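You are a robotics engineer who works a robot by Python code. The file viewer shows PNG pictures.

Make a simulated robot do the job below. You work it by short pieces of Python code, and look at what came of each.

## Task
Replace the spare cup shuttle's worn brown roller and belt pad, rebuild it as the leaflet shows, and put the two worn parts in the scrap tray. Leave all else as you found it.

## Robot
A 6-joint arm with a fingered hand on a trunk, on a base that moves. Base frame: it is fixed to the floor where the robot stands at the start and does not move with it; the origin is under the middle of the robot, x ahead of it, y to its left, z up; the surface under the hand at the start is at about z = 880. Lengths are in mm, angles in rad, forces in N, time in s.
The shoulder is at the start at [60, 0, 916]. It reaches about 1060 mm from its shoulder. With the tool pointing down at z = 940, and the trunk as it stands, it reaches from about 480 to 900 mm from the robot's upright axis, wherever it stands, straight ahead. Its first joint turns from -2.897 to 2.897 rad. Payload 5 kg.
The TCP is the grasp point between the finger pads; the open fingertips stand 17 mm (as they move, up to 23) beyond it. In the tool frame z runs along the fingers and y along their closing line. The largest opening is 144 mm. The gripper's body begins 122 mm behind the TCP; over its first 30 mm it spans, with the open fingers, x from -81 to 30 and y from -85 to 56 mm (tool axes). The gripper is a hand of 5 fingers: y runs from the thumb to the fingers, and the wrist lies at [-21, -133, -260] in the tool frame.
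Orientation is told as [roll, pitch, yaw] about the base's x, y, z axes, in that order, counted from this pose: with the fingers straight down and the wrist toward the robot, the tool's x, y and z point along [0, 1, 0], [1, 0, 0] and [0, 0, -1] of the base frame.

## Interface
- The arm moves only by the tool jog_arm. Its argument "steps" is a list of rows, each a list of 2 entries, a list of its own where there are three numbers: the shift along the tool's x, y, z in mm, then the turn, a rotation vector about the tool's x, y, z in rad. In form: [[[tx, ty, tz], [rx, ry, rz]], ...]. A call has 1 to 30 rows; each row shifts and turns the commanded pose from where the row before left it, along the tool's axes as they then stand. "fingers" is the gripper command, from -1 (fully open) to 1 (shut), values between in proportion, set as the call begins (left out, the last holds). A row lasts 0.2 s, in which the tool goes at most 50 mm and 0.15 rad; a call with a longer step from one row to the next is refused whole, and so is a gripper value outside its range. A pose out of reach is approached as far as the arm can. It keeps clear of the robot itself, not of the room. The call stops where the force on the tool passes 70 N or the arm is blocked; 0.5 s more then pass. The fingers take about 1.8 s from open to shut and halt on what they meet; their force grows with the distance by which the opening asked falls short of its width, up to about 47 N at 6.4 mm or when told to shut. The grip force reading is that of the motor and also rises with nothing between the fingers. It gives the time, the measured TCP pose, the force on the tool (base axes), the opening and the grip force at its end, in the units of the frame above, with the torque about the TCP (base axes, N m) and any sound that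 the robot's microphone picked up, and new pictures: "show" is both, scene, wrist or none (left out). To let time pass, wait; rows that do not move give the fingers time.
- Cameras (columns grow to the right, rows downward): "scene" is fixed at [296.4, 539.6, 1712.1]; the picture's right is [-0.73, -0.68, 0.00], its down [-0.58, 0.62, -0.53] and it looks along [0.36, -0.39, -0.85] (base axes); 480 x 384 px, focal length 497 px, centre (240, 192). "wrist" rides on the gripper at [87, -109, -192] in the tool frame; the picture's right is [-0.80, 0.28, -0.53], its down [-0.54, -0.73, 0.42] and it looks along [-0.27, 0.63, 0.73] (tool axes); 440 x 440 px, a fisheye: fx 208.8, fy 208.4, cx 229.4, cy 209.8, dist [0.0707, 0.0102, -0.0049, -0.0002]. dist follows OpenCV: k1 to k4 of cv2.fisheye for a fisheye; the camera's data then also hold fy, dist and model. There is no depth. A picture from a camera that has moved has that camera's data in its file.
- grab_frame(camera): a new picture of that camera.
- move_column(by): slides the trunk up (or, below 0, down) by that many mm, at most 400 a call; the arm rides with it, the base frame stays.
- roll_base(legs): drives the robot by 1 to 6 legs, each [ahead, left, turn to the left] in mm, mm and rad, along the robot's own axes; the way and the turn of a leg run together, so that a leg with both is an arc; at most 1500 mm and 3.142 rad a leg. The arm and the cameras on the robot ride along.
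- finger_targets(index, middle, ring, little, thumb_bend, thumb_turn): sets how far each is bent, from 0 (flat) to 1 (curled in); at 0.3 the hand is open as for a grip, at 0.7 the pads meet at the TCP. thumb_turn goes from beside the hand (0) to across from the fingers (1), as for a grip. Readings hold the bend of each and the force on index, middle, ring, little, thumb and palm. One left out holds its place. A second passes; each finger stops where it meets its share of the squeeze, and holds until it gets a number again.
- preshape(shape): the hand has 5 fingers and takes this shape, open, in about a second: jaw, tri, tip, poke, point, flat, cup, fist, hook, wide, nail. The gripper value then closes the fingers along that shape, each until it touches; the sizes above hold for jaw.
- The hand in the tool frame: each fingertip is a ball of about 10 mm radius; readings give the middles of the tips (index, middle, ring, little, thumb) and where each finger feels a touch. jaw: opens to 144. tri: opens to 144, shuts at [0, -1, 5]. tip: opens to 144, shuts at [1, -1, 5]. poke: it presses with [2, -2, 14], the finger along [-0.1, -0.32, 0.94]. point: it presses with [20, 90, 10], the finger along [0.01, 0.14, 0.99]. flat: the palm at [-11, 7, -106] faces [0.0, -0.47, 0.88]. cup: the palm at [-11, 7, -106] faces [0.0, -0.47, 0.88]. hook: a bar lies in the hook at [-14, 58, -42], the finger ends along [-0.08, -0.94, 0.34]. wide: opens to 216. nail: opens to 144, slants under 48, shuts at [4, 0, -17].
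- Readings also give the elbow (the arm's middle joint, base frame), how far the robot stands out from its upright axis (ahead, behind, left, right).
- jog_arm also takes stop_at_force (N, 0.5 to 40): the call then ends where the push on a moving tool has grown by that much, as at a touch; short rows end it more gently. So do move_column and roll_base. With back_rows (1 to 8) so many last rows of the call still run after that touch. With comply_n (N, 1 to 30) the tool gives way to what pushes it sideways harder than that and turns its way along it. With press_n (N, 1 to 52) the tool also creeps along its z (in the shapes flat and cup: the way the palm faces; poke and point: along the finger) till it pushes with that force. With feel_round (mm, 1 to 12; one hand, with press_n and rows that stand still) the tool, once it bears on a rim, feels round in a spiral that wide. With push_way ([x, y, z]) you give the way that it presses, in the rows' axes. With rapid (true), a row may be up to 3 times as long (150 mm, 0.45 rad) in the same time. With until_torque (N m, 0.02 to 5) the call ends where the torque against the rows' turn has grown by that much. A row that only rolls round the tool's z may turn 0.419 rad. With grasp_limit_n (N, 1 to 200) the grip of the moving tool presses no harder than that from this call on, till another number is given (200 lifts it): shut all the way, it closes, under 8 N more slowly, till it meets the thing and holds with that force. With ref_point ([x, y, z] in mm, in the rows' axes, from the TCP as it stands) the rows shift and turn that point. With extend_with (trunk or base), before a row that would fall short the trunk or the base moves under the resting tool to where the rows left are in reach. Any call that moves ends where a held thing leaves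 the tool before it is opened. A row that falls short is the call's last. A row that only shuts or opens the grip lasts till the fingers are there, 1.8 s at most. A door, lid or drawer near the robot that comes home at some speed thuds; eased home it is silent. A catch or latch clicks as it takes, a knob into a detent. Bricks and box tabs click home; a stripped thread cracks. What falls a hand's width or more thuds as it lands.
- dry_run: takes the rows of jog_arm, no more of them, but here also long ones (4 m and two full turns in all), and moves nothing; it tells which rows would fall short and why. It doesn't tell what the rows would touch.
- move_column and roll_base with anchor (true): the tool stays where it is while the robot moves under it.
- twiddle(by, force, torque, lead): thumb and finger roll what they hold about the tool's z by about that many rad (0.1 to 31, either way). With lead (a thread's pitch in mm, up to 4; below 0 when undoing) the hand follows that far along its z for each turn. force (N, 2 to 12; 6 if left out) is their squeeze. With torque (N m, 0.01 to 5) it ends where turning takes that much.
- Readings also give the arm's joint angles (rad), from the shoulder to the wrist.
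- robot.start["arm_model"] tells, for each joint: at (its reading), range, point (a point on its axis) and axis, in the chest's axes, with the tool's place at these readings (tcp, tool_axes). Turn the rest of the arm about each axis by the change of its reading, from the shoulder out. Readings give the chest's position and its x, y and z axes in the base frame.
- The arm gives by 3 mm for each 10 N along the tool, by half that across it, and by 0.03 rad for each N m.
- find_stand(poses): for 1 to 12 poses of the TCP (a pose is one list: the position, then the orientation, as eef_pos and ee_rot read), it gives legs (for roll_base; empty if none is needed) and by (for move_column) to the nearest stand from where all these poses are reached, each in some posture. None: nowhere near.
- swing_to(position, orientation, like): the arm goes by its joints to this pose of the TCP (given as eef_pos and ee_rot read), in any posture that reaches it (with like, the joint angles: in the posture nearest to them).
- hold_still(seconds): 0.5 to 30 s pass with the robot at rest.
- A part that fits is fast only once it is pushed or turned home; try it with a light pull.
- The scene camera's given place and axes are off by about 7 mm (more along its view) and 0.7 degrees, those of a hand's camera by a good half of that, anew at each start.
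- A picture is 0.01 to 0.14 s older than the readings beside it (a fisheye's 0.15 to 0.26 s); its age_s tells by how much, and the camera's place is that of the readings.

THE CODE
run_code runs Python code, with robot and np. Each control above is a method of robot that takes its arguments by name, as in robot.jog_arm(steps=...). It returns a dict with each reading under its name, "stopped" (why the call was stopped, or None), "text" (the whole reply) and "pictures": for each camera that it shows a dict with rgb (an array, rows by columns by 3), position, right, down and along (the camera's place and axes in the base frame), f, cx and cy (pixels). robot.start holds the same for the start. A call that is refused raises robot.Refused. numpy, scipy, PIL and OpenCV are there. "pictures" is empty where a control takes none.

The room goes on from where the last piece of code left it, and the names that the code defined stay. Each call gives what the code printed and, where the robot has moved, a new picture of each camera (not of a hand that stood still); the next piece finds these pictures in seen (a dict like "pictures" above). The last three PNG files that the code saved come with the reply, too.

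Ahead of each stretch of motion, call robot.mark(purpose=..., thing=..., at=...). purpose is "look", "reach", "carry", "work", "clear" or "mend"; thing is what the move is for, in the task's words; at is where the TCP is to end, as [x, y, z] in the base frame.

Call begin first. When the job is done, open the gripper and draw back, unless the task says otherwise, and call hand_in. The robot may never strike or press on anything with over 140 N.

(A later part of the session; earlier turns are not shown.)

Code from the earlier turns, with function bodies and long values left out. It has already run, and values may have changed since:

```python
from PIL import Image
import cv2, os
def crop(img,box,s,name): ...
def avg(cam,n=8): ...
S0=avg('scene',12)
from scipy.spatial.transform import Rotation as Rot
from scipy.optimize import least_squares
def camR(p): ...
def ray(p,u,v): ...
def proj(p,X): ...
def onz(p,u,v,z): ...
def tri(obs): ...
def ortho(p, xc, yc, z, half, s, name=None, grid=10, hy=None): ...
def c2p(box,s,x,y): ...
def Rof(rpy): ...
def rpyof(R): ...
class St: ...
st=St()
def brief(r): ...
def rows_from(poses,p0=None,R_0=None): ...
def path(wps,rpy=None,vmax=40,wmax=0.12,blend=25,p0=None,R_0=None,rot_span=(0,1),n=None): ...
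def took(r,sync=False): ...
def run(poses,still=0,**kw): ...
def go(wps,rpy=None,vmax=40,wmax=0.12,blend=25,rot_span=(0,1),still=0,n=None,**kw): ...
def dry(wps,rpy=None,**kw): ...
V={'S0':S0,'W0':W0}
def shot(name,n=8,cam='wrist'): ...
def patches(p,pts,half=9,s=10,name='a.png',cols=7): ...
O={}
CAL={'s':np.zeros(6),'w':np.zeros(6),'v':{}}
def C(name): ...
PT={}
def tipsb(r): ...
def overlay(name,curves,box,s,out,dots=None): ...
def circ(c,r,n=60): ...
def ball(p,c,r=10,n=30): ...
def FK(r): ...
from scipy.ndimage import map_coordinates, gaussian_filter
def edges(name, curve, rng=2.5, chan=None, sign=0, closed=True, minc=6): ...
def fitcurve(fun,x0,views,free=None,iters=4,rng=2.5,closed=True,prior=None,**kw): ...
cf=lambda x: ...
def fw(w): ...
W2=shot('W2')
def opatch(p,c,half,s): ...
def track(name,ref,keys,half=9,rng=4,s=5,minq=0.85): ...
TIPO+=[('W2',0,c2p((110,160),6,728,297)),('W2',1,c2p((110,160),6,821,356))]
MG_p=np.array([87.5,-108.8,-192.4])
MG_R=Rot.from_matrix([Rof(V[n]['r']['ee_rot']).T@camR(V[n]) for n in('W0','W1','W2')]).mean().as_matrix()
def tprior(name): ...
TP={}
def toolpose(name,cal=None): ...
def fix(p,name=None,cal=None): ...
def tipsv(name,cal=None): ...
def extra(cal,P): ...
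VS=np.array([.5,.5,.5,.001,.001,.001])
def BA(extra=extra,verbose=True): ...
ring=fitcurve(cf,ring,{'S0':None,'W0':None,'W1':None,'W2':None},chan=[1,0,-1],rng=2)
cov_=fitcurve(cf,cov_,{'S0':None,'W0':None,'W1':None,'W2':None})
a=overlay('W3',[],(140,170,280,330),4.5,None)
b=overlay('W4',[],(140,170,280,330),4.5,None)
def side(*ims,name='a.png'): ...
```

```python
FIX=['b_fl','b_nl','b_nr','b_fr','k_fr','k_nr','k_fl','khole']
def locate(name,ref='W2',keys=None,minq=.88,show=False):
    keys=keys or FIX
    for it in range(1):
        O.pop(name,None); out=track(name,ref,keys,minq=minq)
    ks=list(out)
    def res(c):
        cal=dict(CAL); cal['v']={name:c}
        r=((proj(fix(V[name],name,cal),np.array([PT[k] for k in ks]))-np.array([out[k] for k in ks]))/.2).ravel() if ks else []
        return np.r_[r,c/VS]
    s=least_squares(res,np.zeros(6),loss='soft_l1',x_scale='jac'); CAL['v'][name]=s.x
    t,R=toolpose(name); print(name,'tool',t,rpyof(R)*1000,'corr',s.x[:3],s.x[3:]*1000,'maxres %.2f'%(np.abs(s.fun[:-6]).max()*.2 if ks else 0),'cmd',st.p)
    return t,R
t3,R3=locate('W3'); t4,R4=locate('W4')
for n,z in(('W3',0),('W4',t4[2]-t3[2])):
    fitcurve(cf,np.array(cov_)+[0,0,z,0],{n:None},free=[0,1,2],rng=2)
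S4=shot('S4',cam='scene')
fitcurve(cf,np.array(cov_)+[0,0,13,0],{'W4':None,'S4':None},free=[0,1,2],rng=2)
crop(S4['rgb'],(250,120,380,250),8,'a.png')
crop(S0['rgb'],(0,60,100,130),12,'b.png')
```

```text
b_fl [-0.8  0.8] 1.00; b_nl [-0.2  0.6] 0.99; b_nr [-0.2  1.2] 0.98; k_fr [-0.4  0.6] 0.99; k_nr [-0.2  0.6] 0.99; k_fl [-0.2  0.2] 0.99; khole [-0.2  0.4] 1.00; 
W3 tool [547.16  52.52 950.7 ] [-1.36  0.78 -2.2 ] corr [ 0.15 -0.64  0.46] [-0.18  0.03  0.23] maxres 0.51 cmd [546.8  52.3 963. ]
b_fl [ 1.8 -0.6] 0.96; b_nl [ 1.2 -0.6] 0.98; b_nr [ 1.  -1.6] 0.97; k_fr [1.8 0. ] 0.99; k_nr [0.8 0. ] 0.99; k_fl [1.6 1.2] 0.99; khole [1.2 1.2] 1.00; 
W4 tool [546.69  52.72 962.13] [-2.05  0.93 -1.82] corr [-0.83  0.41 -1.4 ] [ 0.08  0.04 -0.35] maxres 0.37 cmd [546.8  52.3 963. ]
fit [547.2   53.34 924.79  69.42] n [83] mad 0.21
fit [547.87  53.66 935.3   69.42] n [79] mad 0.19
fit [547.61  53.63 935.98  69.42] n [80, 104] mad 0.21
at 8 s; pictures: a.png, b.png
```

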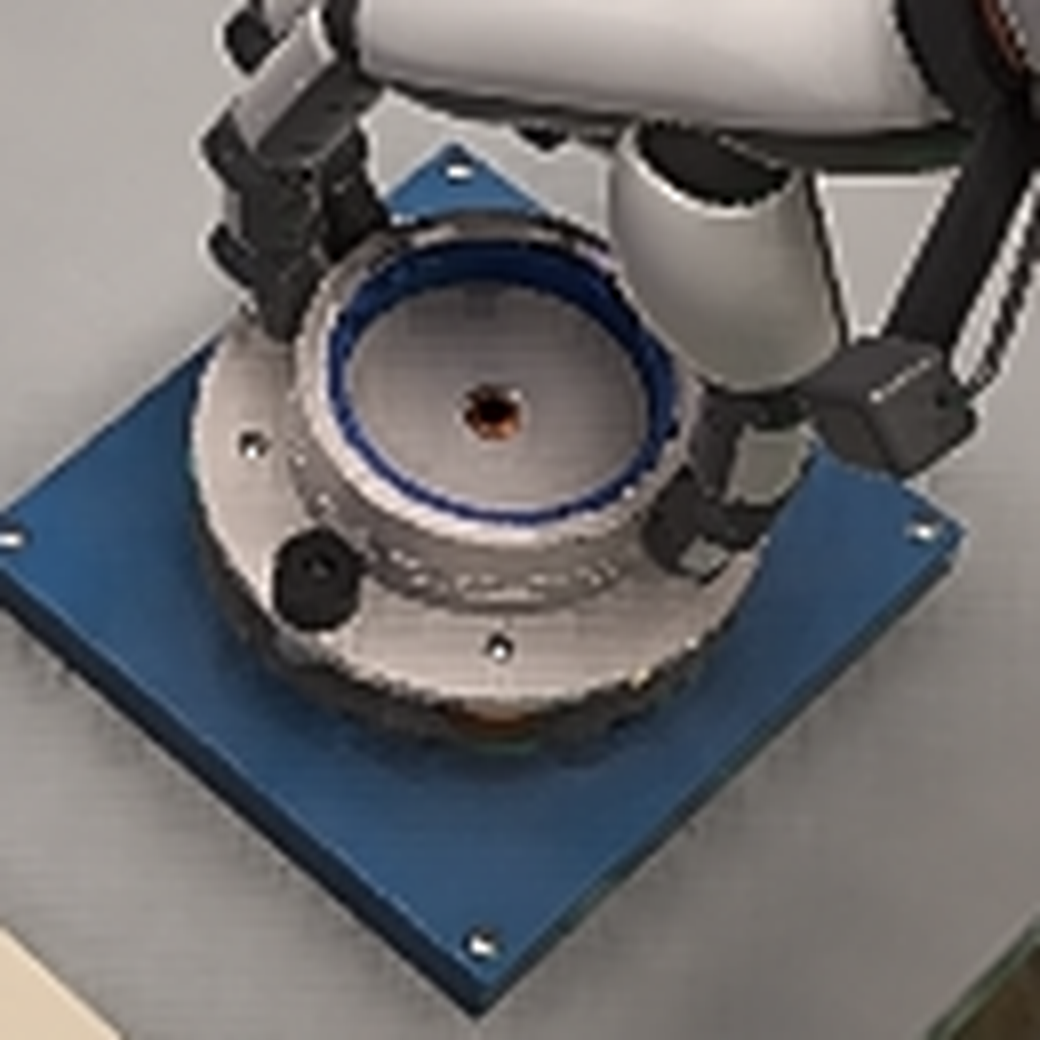

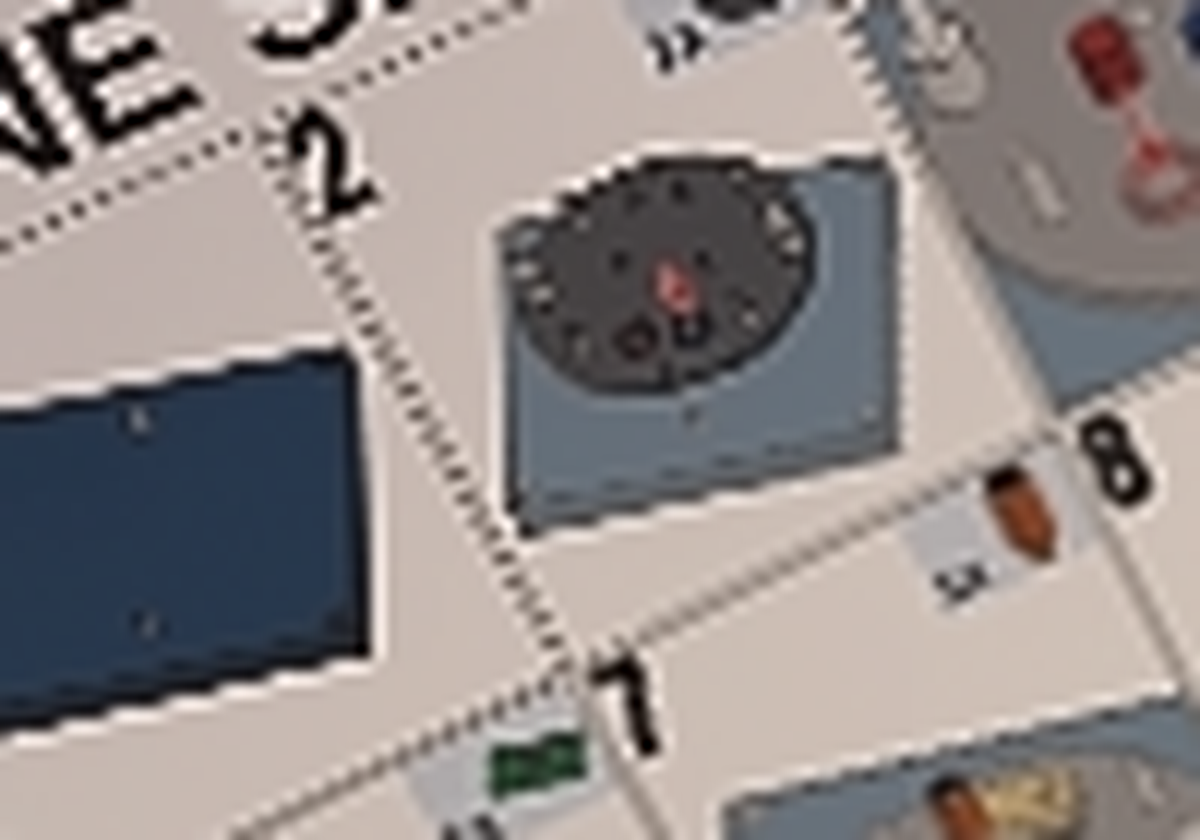

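```python
robot.mark(purpose='mend',thing='cup shuttle',at=[546.5,52.3,951])
go([[546.5,52.2,950.8]],n=4,stop_at_force=12,still=2)
W5=shot('W5'); t5,R5=locate('W5')
S5=shot('S5',cam='scene')
fitcurve(cf,np.array(cov_),{'W5':None,'S5':None},free=[0,1,2],rng=2)
track('W5','W2',['h_nl','nutL','plunger'])
```

```text
time_s 9.2 | eef_pos [546.6, 53.1, 951.7] | ee_rot [-0.003, 0.003, 0.0] | force [-1.1, 0.1, -7.3] | ft_torque [0.04, -0.01, 0.05] | gripper_width 85.0 | grip_force 25.1 | finger forces [11.7, 11.6, 0.1, 0.0, 24.0, 0.1] | fingertips [[13.1, 53.6, 5.3], [-12.2, 52.1, 5.0], [-35.2, -6.1, -93.5], [-53.1, -7.7, -99.3], [0.1, -54.7, 4.3]] | joint angles [-0.087, -0.262, 0.0, 2.061, -0.295, 0.817, -0.08]
{'mean force': [-1.28, 0.05, -6.58], 'touch': [[11.9, 45.8, 5.6], [-11.2, 45.2, 5.0], None, None, [0.7, -47.8, 4.1]], "joints allow a turn about the tool's z of": [2.443, -2.094]}
b_fl [0.2 0.8] 0.97; b_nl [0. 1.] 0.99; b_nr [0.2 0.8] 0.99; k_fr [0.4 1.2] 0.99; k_nr [-0.2  1. ] 0.99; k_fl [0.  1.6] 0.98; khole [-0.4  1.4] 1.00; 
W5 tool [546.84  52.58 951.55] [-2.72  2.67 -1.17] corr [-0.02 -1.   -0.22] [-0.18  0.11 -0.86] maxres 0.31 cmd [546.5  52.2 950.8]
fit [547.12  53.64 925.96  69.42] n [80, 109] mad 0.30
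h_nl [0.6 0.4] 0.99; nutL [0.8 0.4] 0.95; plunger [0.8 0.4] 0.97;
at 9 s; pictures: scene, wrist
```

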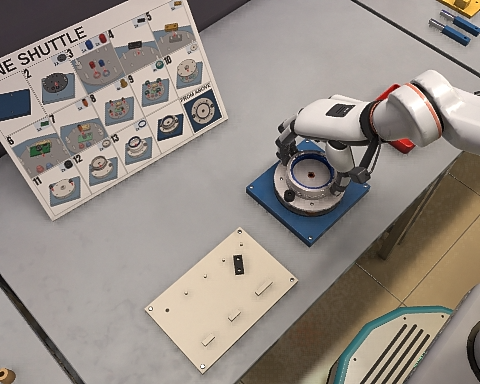

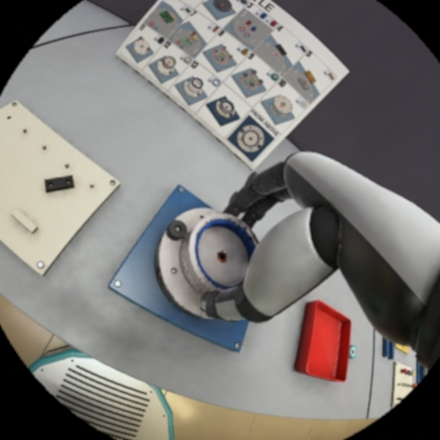

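```python
go([st.p+[0,0,-2.0]],n=2,stop_at_force=10,still=2)
W6=shot('W6'); t6,R6=locate('W6')
S6=shot('S6',cam='scene')
fitcurve(cf,np.array(cov_),{'W6':None,'S6':None},free=[0,1,2],rng=2)
track('W6','W2',['h_nl','nutL','plunger'])
side(overlay('S0',[],(265,140,355,225),7,None),overlay('S6',[],(265,140,355,225),7,None))
```

```text
time_s 10.2 | eef_pos [546.7, 53.0, 951.3] | ee_rot [-0.003, 0.001, 0.0] | force [-3.3, -1.4, -3.8] | ft_torque [0.01, 0.0, 0.05] | gripper_width 85.1 | grip_force 24.9 | finger forces [11.1, 11.5, 0.0, 0.0, 24.7, 0.1] | fingertips [[11.9, 53.4, 6.0], [-12.2, 52.1, 5.0], [-35.2, -6.1, -93.5], [-53.1, -7.7, -99.3], [1.7, -55.0, 3.2]] | joint angles [-0.087, -0.262, 0.0, 2.061, -0.293, 0.813, -0.082]
{'mean force': [-2.15, -1.77, -3.44], 'touch': [[11.6, 46.3, 6.0], [-10.5, 45.2, 4.7], None, None, [2.0, -46.7, 4.1]], "joints allow a turn about the tool's z of": [2.443, -2.094]}
b_fl [0.8 1. ] 0.99; b_nl [0.4 1. ] 0.99; b_nr [-0.2  0.4] 0.96; k_fr [1.  1.2] 0.99; k_nr [0.2 1.2] 0.99; k_fl [1.  2.2] 0.98; khole [0.4 2. ] 1.00; 
W6 tool [546.76  52.31 951.21] [-2.42  0.09  0.04] corr [-0.17 -0.93 -0.66] [-0.52  0.16  0.12] maxres 0.45 cmd [546.5  52.2 948.8]
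fit [547.12  53.41 925.82  69.42] n [81, 109] mad 0.30
h_nl [0.6 0.4] 0.99; nutL [0.8 0.2] 0.97; plunger [0.8 0.2] 0.98;
at 10 s; pictures: scene, wrist, a.png
```

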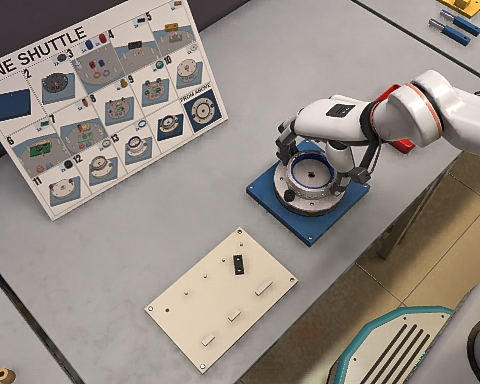

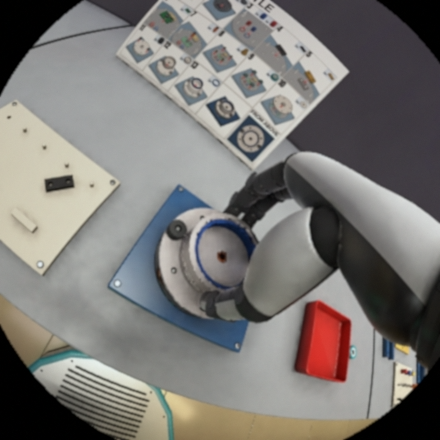

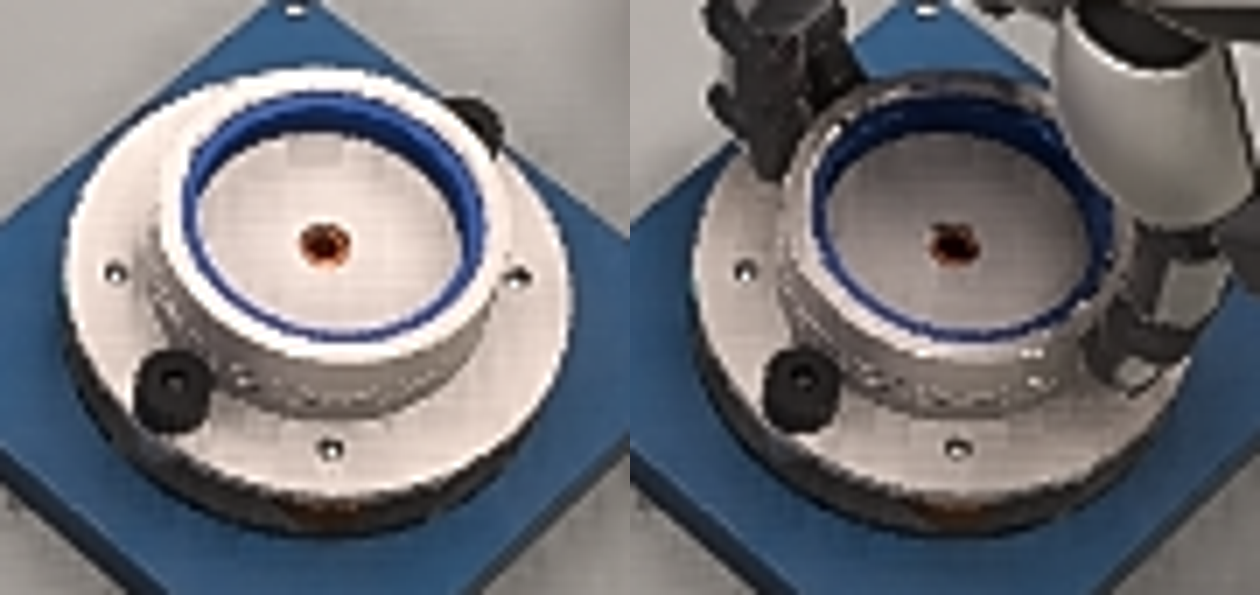

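```python
def cyl_sil(p,c,r,z0,z1,n=48):
    # outline of an upright cylinder as seen from p: near half of the bottom circle, far half of the top one
    d=p['position'][:2]-np.array(c[:2]); a=np.arctan2(d[1],d[0]); t=np.linspace(-np.pi/2,np.pi/2,n//2)
    b=np.stack([c[0]+r*np.cos(a+t),c[1]+r*np.sin(a+t),0*t+z0],1); u=np.stack([c[0]+r*np.cos(a+np.pi+t),c[1]+r*np.sin(a+np.pi+t),0*t+z1],1)
    return np.r_[b,u]
def fitsil(x0,views,free,rng=2,iters=4,**kw):
    x=np.array(x0,float)
    for it in range(iters):
        E=[]
        for v in views:
            p=C(v); i,uv,n=edges(v,cyl_sil(p,x[:2],*x[2:]),rng,**kw); E.append((p,i,uv,n))
        def res(y):
            z=x.copy(); z[free]=y
            return np.concatenate([((proj(p,cyl_sil(p,z[:2],*z[2:])[i])-uv)*n).sum(1) for p,i,uv,n in E])
        s=least_squares(res,x[free],loss='cauchy',f_scale=.3); x[free]=s.x
    print('sil',x,[len(e[1]) for e in E],'mad %.2f'%np.median(np.abs(s.fun))); return x
nL=fitsil([550.2,112.2,10,925.4,938],['S0','W1','W2','W3'],[0,1,2,4],chan=[1,1,1])
nR=fitsil([543.5,-6,10,925.4,938],['W0'],[0,1,2,4],chan=[1,1,1])
def zoom(name,X,half,s,curves=()):
    u,v=proj(C(name),X); box=(int(u-half),int(v-half),int(u-half)+2*half,int(v-half)+2*half); return overlay(name,curves,box,s,None)
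def cylc(x): return [circ([x[0],x[1],x[3]],x[2],30),circ([x[0],x[1],x[4]],x[2],30)]
side(*[zoom(n,[*nL[:2],932],16,10,cylc(nL)) for n in('S0','W1','W3')],zoom('W0',[*nR[:2],932],16,10,cylc(nR)))
print(st.r['bend'])
crop(W6['rgb'],(140,200,260,330),8,'b.png')
```

```text
sil [550.44 112.4   10.02 925.4  937.29] [48, 48, 48, 48] mad 0.20
sil [544.2   -5.8    9.59 925.4  937.23] [48] mad 0.14
[0.46, 0.47, 1.0, 1.0, 0.46, 0.99]
at 10 s; pictures: a.png, b.png
```

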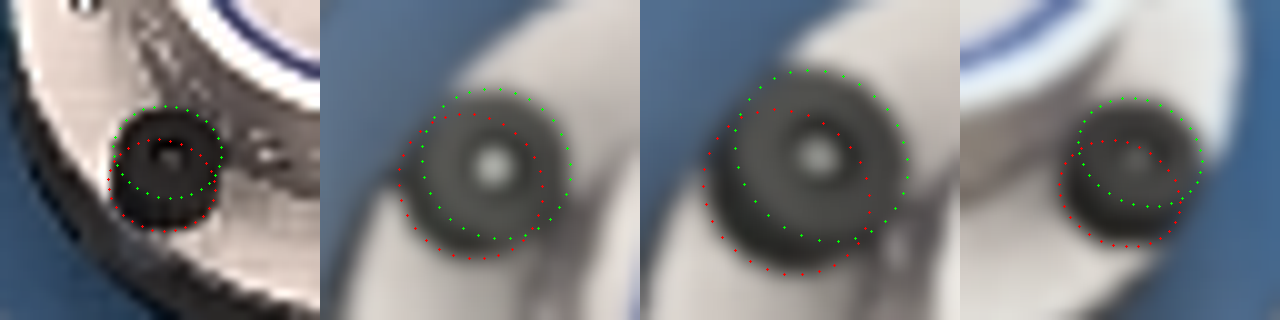

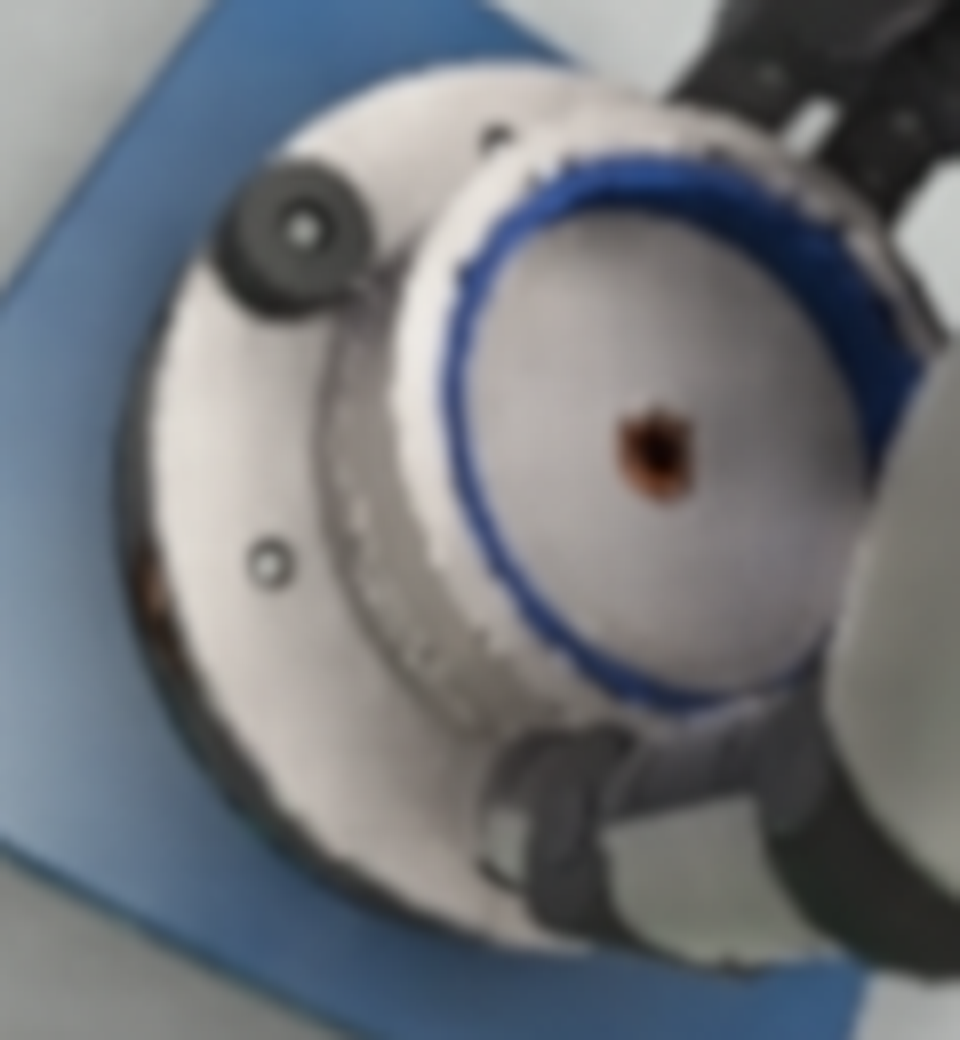

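```python
robot.mark(purpose='clear',thing='cup nest',at=[547,60,985])
run([],still=1,fingers=fw(112))
robot.mark(purpose='reach',thing='left thumb nut',at=[550.3,113,942])
go([[546.8,53,984],[550.3,113,984]],[0,0,-0.055],vmax=25,blend=12)
took(robot.preshape(shape='tip'))
go([[550.3,113.3,962]],n=5,fingers=fw(38),still=1)
W7=shot('W7'); t7,R7=locate('W7'); print(tipsv('W7'))
track('W7','W2',['h_nl','nutL','plunger'])
T=tipsv('W7'); overlay('W7',[ball(C('W7'),T[i]) for i in(0,4)]+cylc(nL),(150,180,310,340),7,'a.png')
```

```text
time_s 12.1 | eef_pos [547.3, 51.9, 950.2] | ee_rot [-0.003, 0.001, -0.001] | force [0.8, -0.4, 0.5] | ft_torque [0.05, 0.0, 0.0] | gripper_width 113.2 | grip_force 0.0 | finger forces [0.0, 0.0, 0.0, 0.0, 0.0, 0.0] | fingertips [[11.6, 66.2, 5.8], [-12.2, 65.6, 5.6], [-34.8, -10.2, -82.3], [-51.6, -11.6, -91.2], [0.2, -68.6, 3.9]] | joint angles [-0.087, -0.26, 0.0, 2.063, -0.295, 0.812, -0.079]
{'mean force': [-0.48, -0.33, -1.12], "joints allow a turn about the tool's z of": [2.443, -2.094]}
time_s 13.8 | eef_pos [549.9, 112.6, 984.5] | ee_rot [0.001, 0.005, -0.051] | force [-0.5, -0.9, 0.1] | ft_torque [-0.02, 0.03, 0.01] | gripper_width 112.1 | grip_force 0.0 | finger forces [0.0, 0.0, 0.0, 0.0, 0.0, 0.0] | fingertips [[11.6, 66.2, 5.8], [-12.2, 65.6, 5.6], [-34.8, -9.8, -78.7], [-52.6, -12.5, -87.8], [-0.3, -67.2, 4.4]] | joint angles [-0.271, -0.229, 0.0, 1.951, -0.517, 0.956, 0.19]
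{"joints allow a turn about the tool's z of": [2.094, -2.269]}
time_s 14.7 | eef_pos [549.6, 112.8, 984.9] | ee_rot [0.003, 0.005, -0.051] | force [0.5, -0.9, -0.1] | ft_torque [-0.03, -0.02, 0.05] | gripper_width 137.3 | grip_force 0.1 | finger forces [0.0, 0.1, 0.1, 0.0, 0.0, 0.0] | fingertips [[0.7, 81.4, 4.4], [-12.5, -6.6, -62.6], [-34.8, -9.8, -78.7], [-52.6, -12.5, -87.8], [-0.1, -82.1, 3.5]] | joint angles [-0.271, -0.23, 0.0, 1.951, -0.515, 0.956, 0.188]
time_s 16.4 | eef_pos [551.3, 112.7, 962.2] | ee_rot [0.003, 0.004, -0.052] | force [0.0, 0.1, 0.4] | ft_torque [-0.01, 0.01, 0.0] | gripper_width 43.6 | grip_force 0.0 | finger forces [0.0, 0.0, 0.1, 0.0, 0.0, 0.1] | fingertips [[1.1, 31.0, 5.9], [-11.4, -5.1, -67.1], [-34.8, -9.8, -78.7], [-52.6, -12.5, -87.8], [-0.1, -34.2, 4.6]] | joint angles [-0.267, -0.222, 0.0, 2.0, -0.506, 0.89, 0.223]
{"joints allow a turn about the tool's z of": [2.094, -2.269]}
b_fl [0.4 0.6] 0.92; b_nl [ 0.4 -0.6] 0.72; b_nr [ 0.4 -0.8] 0.92; k_fr [1. 0.] 0.93; k_nr [ 0.2 -0.2] 0.95; k_fl [1.4 1.6] 0.95; khole [0.8 1.2] 1.00; 
W7 tool [550.57 112.89 961.52] [  1.21   4.03 -52.15] corr [-0.27  0.09 -0.98] [-1.08  0.22 -0.05] maxres 0.94 cmd [550.3 113.3 962. ]
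[[ 581.56  112.38  955.5 ]
 [ 545.15  101.68 1028.63]
 [ 539.28   78.54 1040.22]
 [ 535.7    60.89 1049.31]
 [ 516.4   114.58  957.06]]
h_nl [-3.8  4. ] 0.39; nutL [ 0.8 -0.8] 0.79; plunger [-4.   2.6] 0.70;
at 16 s; pictures: scene, wrist, a.png
```

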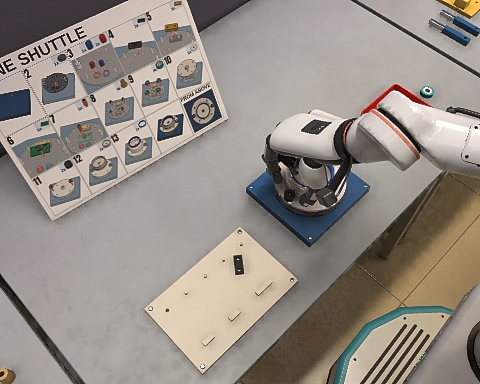

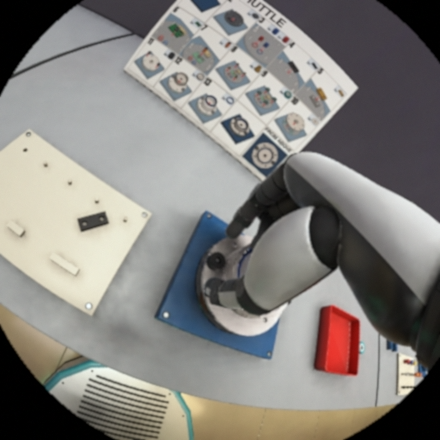

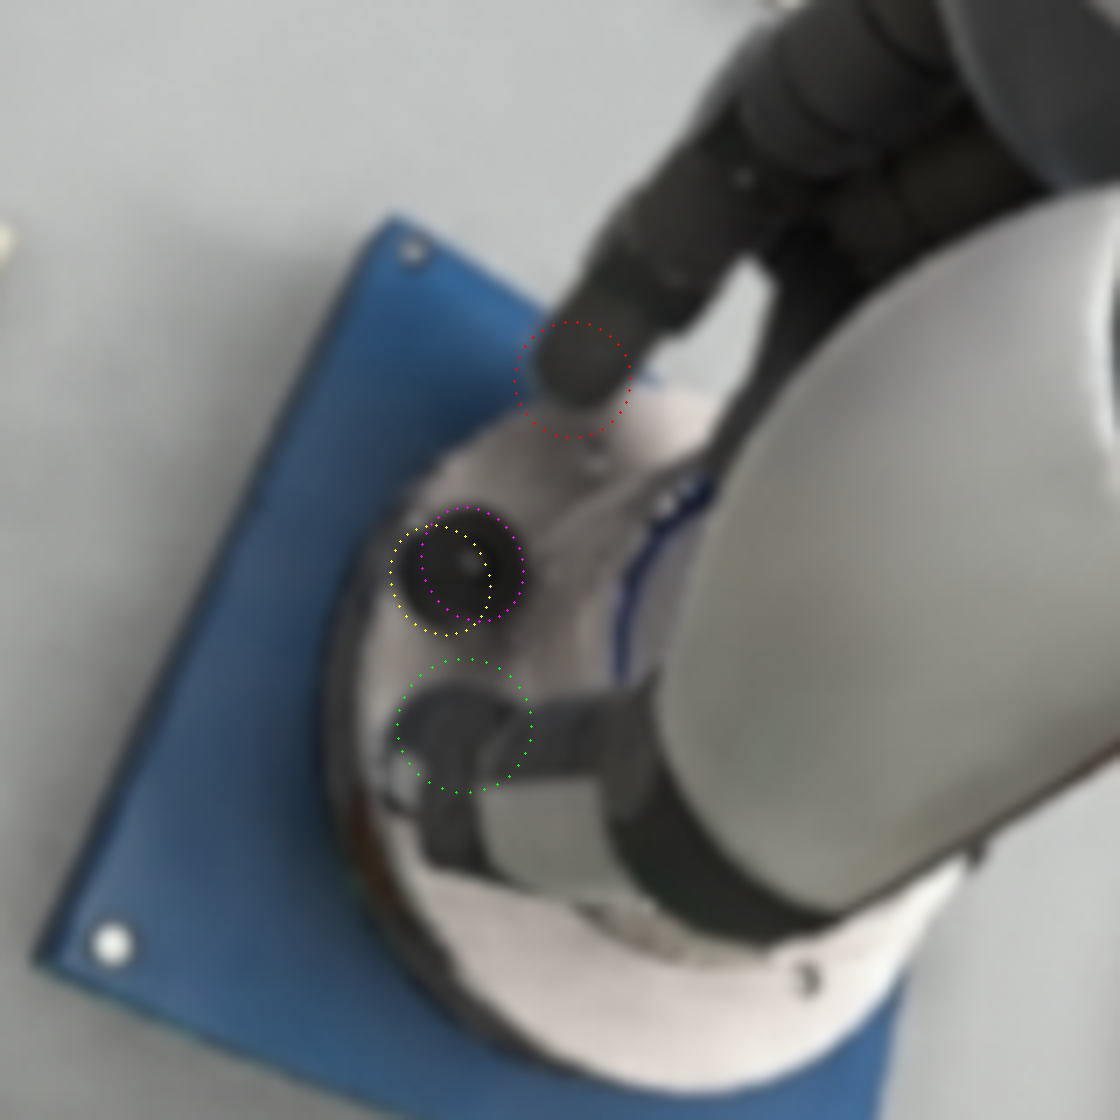

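```python
import time
go([[550.3,113.0,944]],n=3,fingers=fw(31))
go([[550.3,113.0,938]],n=3,stop_at_force=2)
time.sleep(.5)
W8=shot('W8'); t8,R8=locate('W8','W7'); print(tipsv('W8'))
T=tipsv('W8'); overlay('W8',[ball(C('W8'),T[i]) for i in(0,4)]+cylc(nL),(150,180,310,340),7,'a.png')
```

```text
time_s 17.4 | eef_pos [550.1, 113.1, 945.7] | ee_rot [0.003, 0.004, -0.052] | force [-0.1, 0.7, 0.8] | ft_torque [0.0, 0.01, 0.04] | gripper_width 30.0 | grip_force 0.1 | finger forces [0.0, 0.0, 0.0, 0.0, 0.1, 0.0] | fingertips [[1.0, 25.2, 6.5], [-11.9, -4.9, -65.9], [-34.7, -9.6, -79.6], [-51.1, -12.6, -88.2], [-0.3, -26.9, 3.5]] | joint angles [-0.269, -0.213, 0.0, 2.035, -0.506, 0.841, 0.257]
{"joints allow a turn about the tool's z of": [2.269, -2.269]}
time_s 18.5 | eef_pos [550.4, 113.1, 944.2] | ee_rot [0.003, 0.004, -0.052] | force [0.3, -0.4, 0.5] | ft_torque [-0.01, 0.02, 0.0] | gripper_width 30.3 | grip_force 0.1 | finger forces [0.1, 0.0, 0.0, 0.0, 0.1, 0.0] | fingertips [[-0.1, 24.9, 6.1], [-11.9, -4.9, -65.9], [-34.7, -9.6, -79.6], [-51.8, -11.5, -88.2], [-0.3, -26.9, 3.5]] | joint angles [-0.269, -0.215, 0.0, 2.039, -0.506, 0.838, 0.258]
STOPPED: stopped in row 3: the force on the tool changed by as much as was asked; the commanded pose now lies on the row's line, as far along as the tool got
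{"joints allow a turn about the tool's z of": [2.269, -2.269], 'stopped in row 3': "the force on the tool changed by as much as was asked; the commanded pose now lies on the row's line, as far along as the tool got"}
b_fl [0.4 0.6] 0.98; b_nr [0.2 0.2] 0.97; k_fr [0.  0.6] 0.90; k_nr [0.  0.6] 0.99; k_fl [0.4 0.8] 0.99; khole [0.4 1. ] 1.00; 
W8 tool [549.98 113.26 943.7 ] [  1.44   2.67 -52.39] corr [-0.06 -0.39 -0.32] [-0.91  0.07 -0.04] maxres 1.12 cmd [550.4 113.1 944.2]
[[ 574.82  111.86  937.53]
 [ 544.63  101.53 1009.6 ]
 [ 538.78   78.98 1023.27]
 [ 536.01   61.99 1031.86]
 [ 523.09  114.37  940.27]]
at 19 s; pictures: scene, wrist, a.png
```

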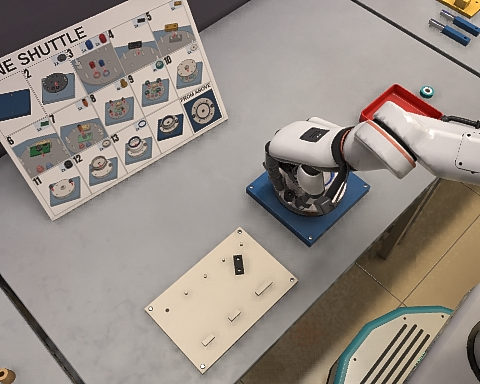

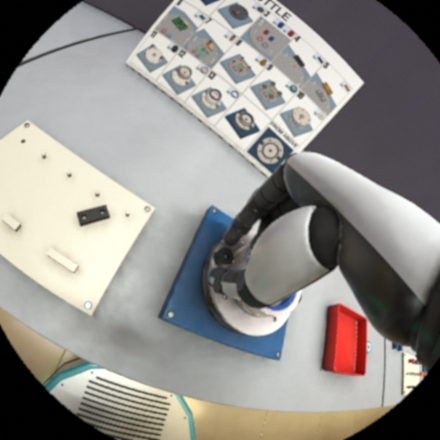

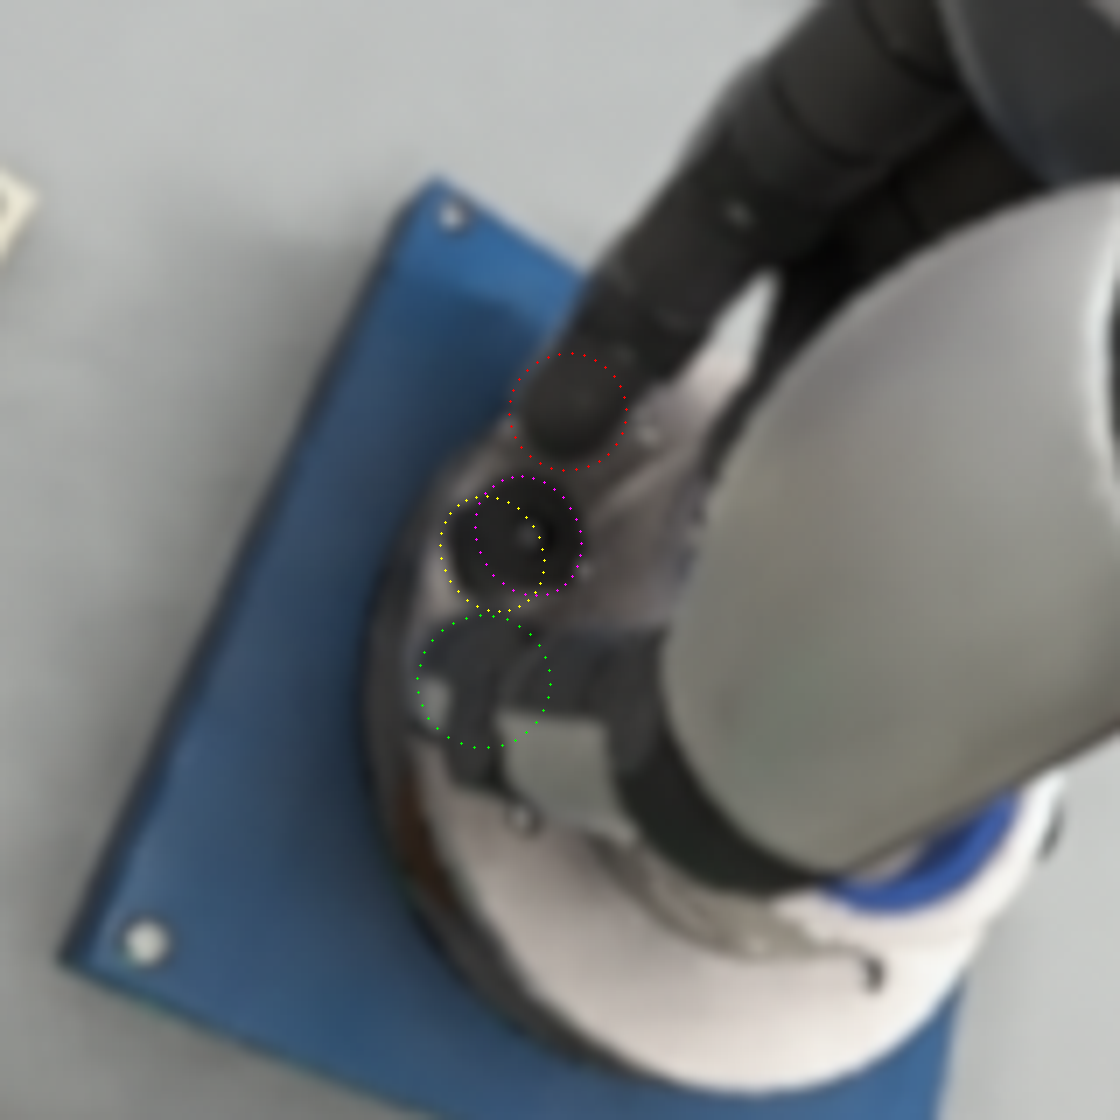

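```python
go([[550.5,112.8,941]],[0,0,-0.055],n=2,still=3)
W9=shot('W9'); t9,R9=locate('W9','W8'); print(tipsv('W9'))
```

```text
time_s 20.0 | eef_pos [550.9, 112.6, 944.0] | ee_rot [-0.004, -0.005, -0.059] | force [-1.2, 0.4, 5.2] | ft_torque [0.02, -0.08, 0.04] | gripper_width 28.8 | grip_force 0.0 | finger forces [4.6, 0.0, 0.0, 0.1, 0.4, 0.0] | fingertips [[-0.1, 24.9, 6.1], [-11.9, -4.9, -65.9], [-34.7, -9.6, -79.6], [-51.8, -11.5, -88.2], [-0.3, -26.9, 3.5]] | joint angles [-0.274, -0.216, 0.0, 2.044, -0.531, 0.833, 0.29]
{'mean force': [0.03, 0.02, 4.9], 'touch': [[4.4, 26.8, 17.8], None, None, None, [1.7, -30.8, 18.2]], "joints allow a turn about the tool's z of": [2.269, -2.269]}
b_fl [1.  0.6] 0.98; b_nr [1.  0.4] 0.99; k_fr [0.8 0.6] 0.98; k_nr [0.2 0.6] 0.99; k_fl [0.4 1.4] 0.99; khole [0.4 1.4] 1.00; 
W9 tool [550.31 112.61 943.4 ] [ -4.68  -5.83 -61.32] corr [-0.47 -0.68 -0.41] [-0.91  0.11 -1.25] maxres 1.04 cmd [550.5 112.8 941. ]
[[ 575.19  110.96  937.44]
 [ 544.32  101.37 1009.32]
 [ 538.16   78.97 1023.1 ]
 [ 535.17   62.06 1031.77]
 [ 523.46  113.94  939.74]]
at 20 s; pictures: scene, wrist
```

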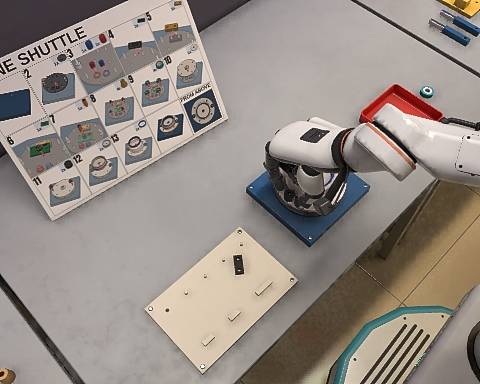

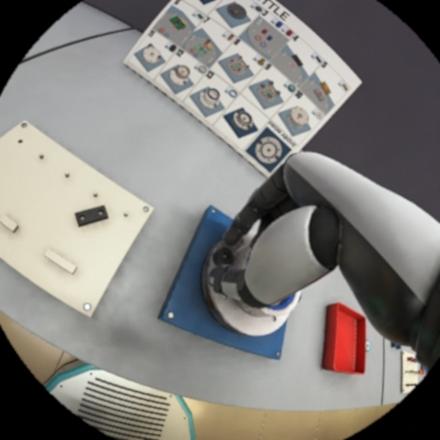

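```python
robot.mark(purpose='work',thing='left thumb nut',at=[550.4,112.8,945])
go([[550.6,112.8,944.4]],n=1)
r=took(robot.twiddle(by=-6.3,lead=-0.5,force=8),sync=True)
time.sleep(.5)
Wa=shot('Wa'); ta,Ra=locate('Wa','W8'); print(tipsv('Wa'))
side(zoom('W8',[*nL[:2],932],30,10,cylc(nL)),zoom('Wa',[*nL[:2],932],30,10,cylc(nL)))
```

```text
time_s 20.6 | eef_pos [550.6, 113.1, 943.9] | ee_rot [-0.006, -0.004, -0.059] | force [0.1, 0.9, 1.0] | ft_torque [0.0, 0.0, 0.0] | gripper_width 29.0 | grip_force 0.0 | finger forces [0.2, 0.0, 0.0, 0.0, 0.1, 0.0] | fingertips [[-0.5, 26.8, 5.5], [-11.9, -4.9, -65.9], [-34.7, -9.6, -79.6], [-51.8, -11.5, -88.2], [-0.3, -26.9, 3.5]] | joint angles [-0.276, -0.215, 0.0, 2.039, -0.532, 0.84, 0.288]
{"joints allow a turn about the tool's z of": [2.269, -2.269]}
time_s 67.1 | eef_pos [550.8, 113.5, 955.4] | ee_rot [0.024, -0.009, -0.176] | force [0.1, 0.0, 0.6] | ft_torque [-0.04, 0.0, 0.03] | gripper_width 0.0 | grip_force 8.3 | finger forces [0.0, 0.0, 0.0, 0.1, 0.0, 0.0] | fingertips [[3.4, 5.3, 6.2], [-13.6, -4.5, -66.9], [-34.7, -9.6, -79.6], [-52.7, -10.6, -89.3], [0.1, -12.6, 4.9]] | joint angles [-0.304, -0.223, 0.0, 2.025, -0.625, 0.897, 0.452]
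STOPPED: the grip shut on nothing
{'mean force': [0.56, -0.01, 0.58], 'fingers rolled': -2.025, 'strokes': 3}
b_fl [-0.2  1. ] 0.99; b_nr [0.2 0.8] 0.94; k_fr [0.  0.6] 0.97; k_nr [-0.2  0.4] 0.98; k_fl [0.  0.8] 0.97; khole [-0.2  0.8] 1.00; 
Wa tool [550.34 113.61 954.95] [  23.98  -10.31 -177.45] corr [-0.01 -0.48 -0.  ] [-0.95  0.1  -0.65] maxres 1.42 cmd [550.8 113.5 955.4]
[[ 556.25  116.16  948.89]
 [ 542.56   99.57 1021.45]
 [ 533.64   79.43 1033.59]
 [ 529.34   61.68 1042.85]
 [ 538.03  116.04  949.92]]
at 68 s; pictures: scene, wrist, a.png
```

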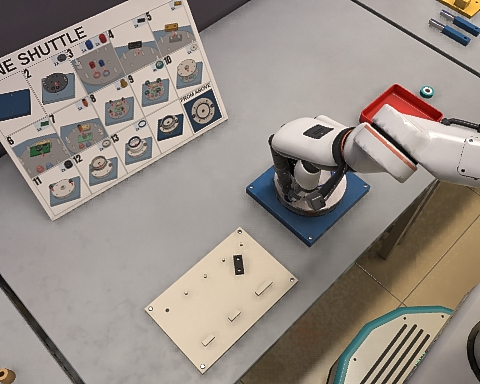

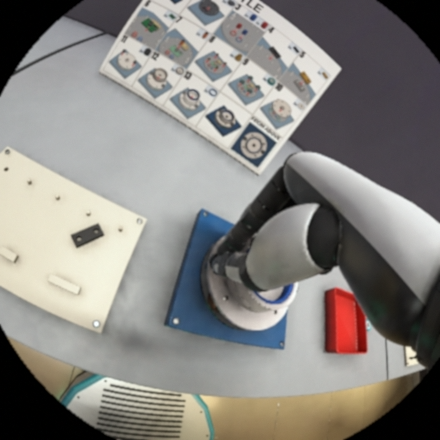

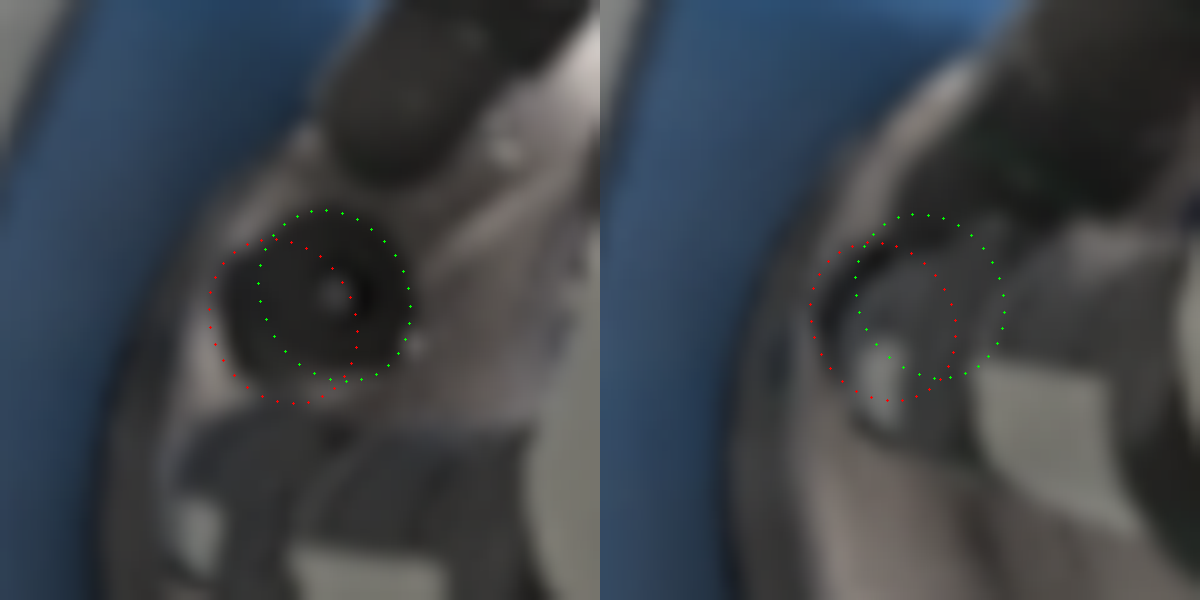

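```python
robot.mark(purpose='mend',thing='left thumb nut',at=[550.4,112.8,950])
took(robot.preshape(shape='nail'))
time.sleep(.4)
Wb=shot('Wb'); tb,Rb=locate('Wb','Wa')
Sb=shot('Sb',cam='scene')
fitsil(nL,['Wb'],[0,1,4],chan=[1,1,1])
side(zoom('W7',[*nL[:2],932],30,10,cylc(nL)),zoom('Wb',[*nL[:2],932],30,10,cylc(nL)))
zoom('Sb',[*nL[:2],932],45,10,cylc(nL)).save('b.png')
```

```text
time_s 68.7 | eef_pos [550.8, 113.5, 955.2] | ee_rot [0.024, -0.009, -0.176] | force [-0.1, -0.8, -0.5] | ft_torque [-0.03, 0.02, 0.0] | gripper_width 131.8 | grip_force 0.0 | finger forces [0.0, 0.1, 0.1, 0.0, 0.1, 0.0] | fingertips [[0.1, 78.8, 3.9], [-13.6, -4.5, -66.9], [-34.7, -9.6, -79.6], [-51.5, -10.7, -87.4], [-0.5, -77.2, 4.1]] | joint angles [-0.304, -0.223, 0.0, 2.025, -0.625, 0.897, 0.452]
b_fl [-0.2  0.4] 0.98; b_nr [0.2 0.6] 1.00; k_fr [0.  0.6] 0.99; k_nr [0.  0.4] 1.00; k_fl [0.  0.8] 0.99; khole [0.  0.6] 1.00; 
Wb tool [550.36 113.62 954.78] [  23.96  -10.51 -177.41] corr [-0.06 -0.43  0.07] [-0.95  0.07 -0.66] maxres 1.36 cmd [550.8 113.5 955.4]
sil [550.2  111.41  10.02 925.4  937.2 ] [48] mad 0.10
at 71 s; pictures: scene, wrist, a.png, b.png
```

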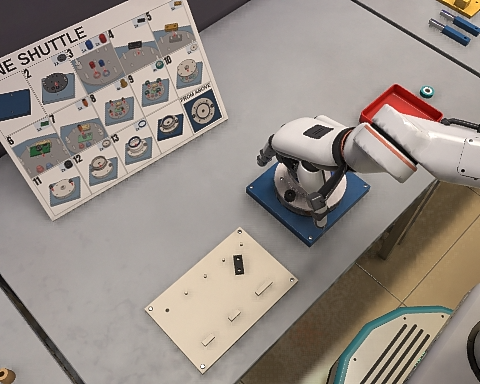

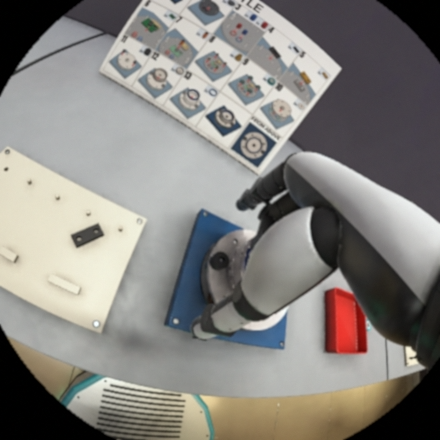

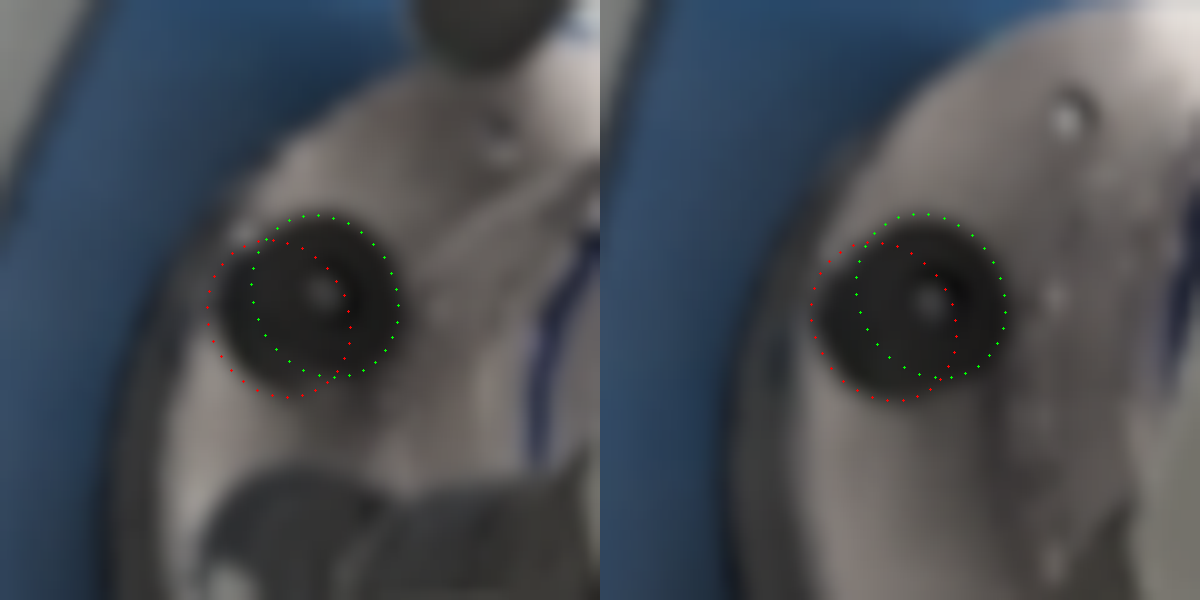

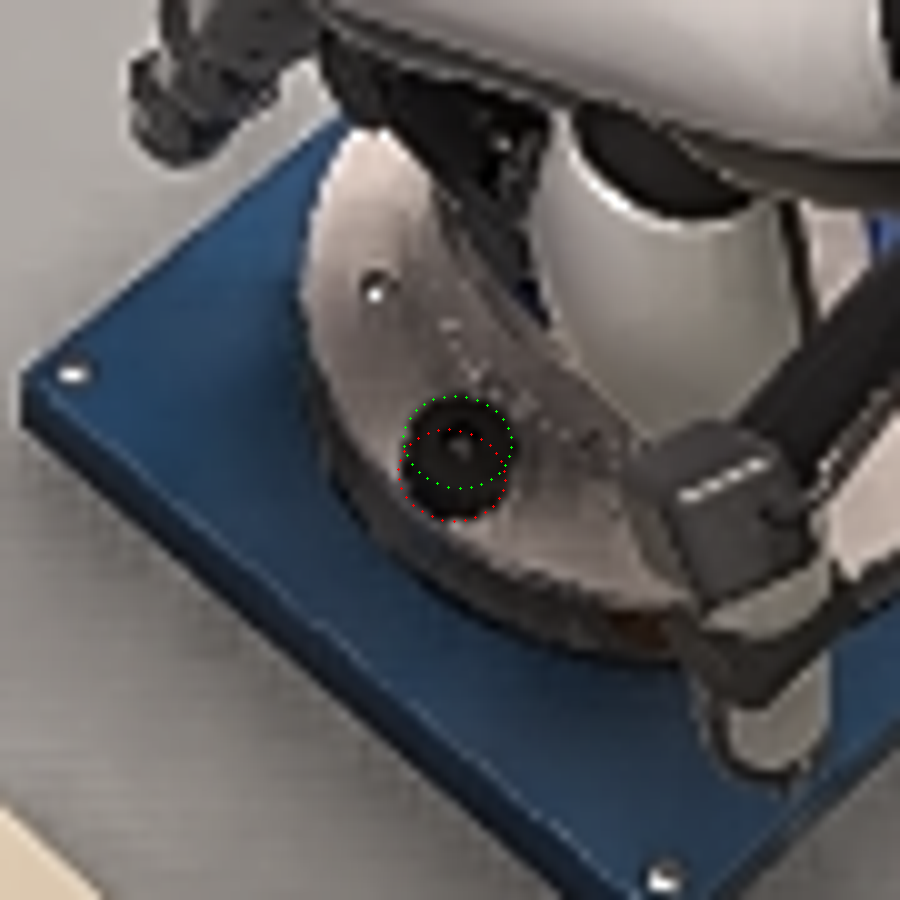

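```python
robot.mark(purpose='reach',thing='left thumb nut',at=[550.3,113,930])
go([[550.3,113.0,948]],[0,0,-0.055],n=6,fingers=fw(32),still=3)
time.sleep(.4)
Wc=shot('Wc'); tc,Rc=locate('Wc','W8'); print(tipsv('Wc'))
Sc=shot('Sc',cam='scene')
T=tipsv('Wc'); overlay('Wc',[ball(C('Wc'),T[i]) for i in(0,4)]+cylc(nL),(170,190,290,320),8,'a.png')
zoom('Sc',[*nL[:2],945],40,12,[ball(C('Sc'),T[i]) for i in(0,4)]).save('b.png')
```

```text
time_s 72.9 | eef_pos [549.8, 113.3, 947.4] | ee_rot [-0.002, -0.004, -0.058] | force [0.9, -0.3, 0.6] | ft_torque [-0.04, 0.01, 0.01] | gripper_width 33.3 | grip_force 6.8 | finger forces [0.0, 0.1, 0.0, 0.0, 0.0, 0.1] | fingertips [[3.3, 24.8, -15.5], [-11.6, -5.7, -66.5], [-35.7, -9.8, -78.9], [-51.8, -11.4, -88.2], [2.5, -28.6, -18.0]] | joint angles [-0.272, -0.222, 0.0, 2.04, -0.52, 0.841, 0.272]
{'mean force': [-0.19, 0.12, -0.08], "joints allow a turn about the tool's z of": [2.269, -2.269]}
b_fl [0.4 0.6] 0.98; b_nr [0.4 1. ] 0.95; k_fr [0.6 1. ] 0.98; k_nr [0.4 1. ] 0.99; k_fl [0.4 1.2] 0.99; khole [0.4 1.2] 1.00; 
Wc tool [549.51 112.75 946.68] [ -1.79  -4.15 -57.45] corr [-0.34 -0.93 -0.12] [-0.64  0.14 -0.17] maxres 0.93 cmd [550.3 113.  948. ]
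[[ 574.39  114.65  962.28]
 [ 542.88  101.63 1013.18]
 [ 537.35   77.83 1025.6 ]
 [ 534.8    61.87 1034.92]
 [ 521.03  116.92  964.56]]
at 73 s; pictures: scene, wrist, a.png, b.png
```

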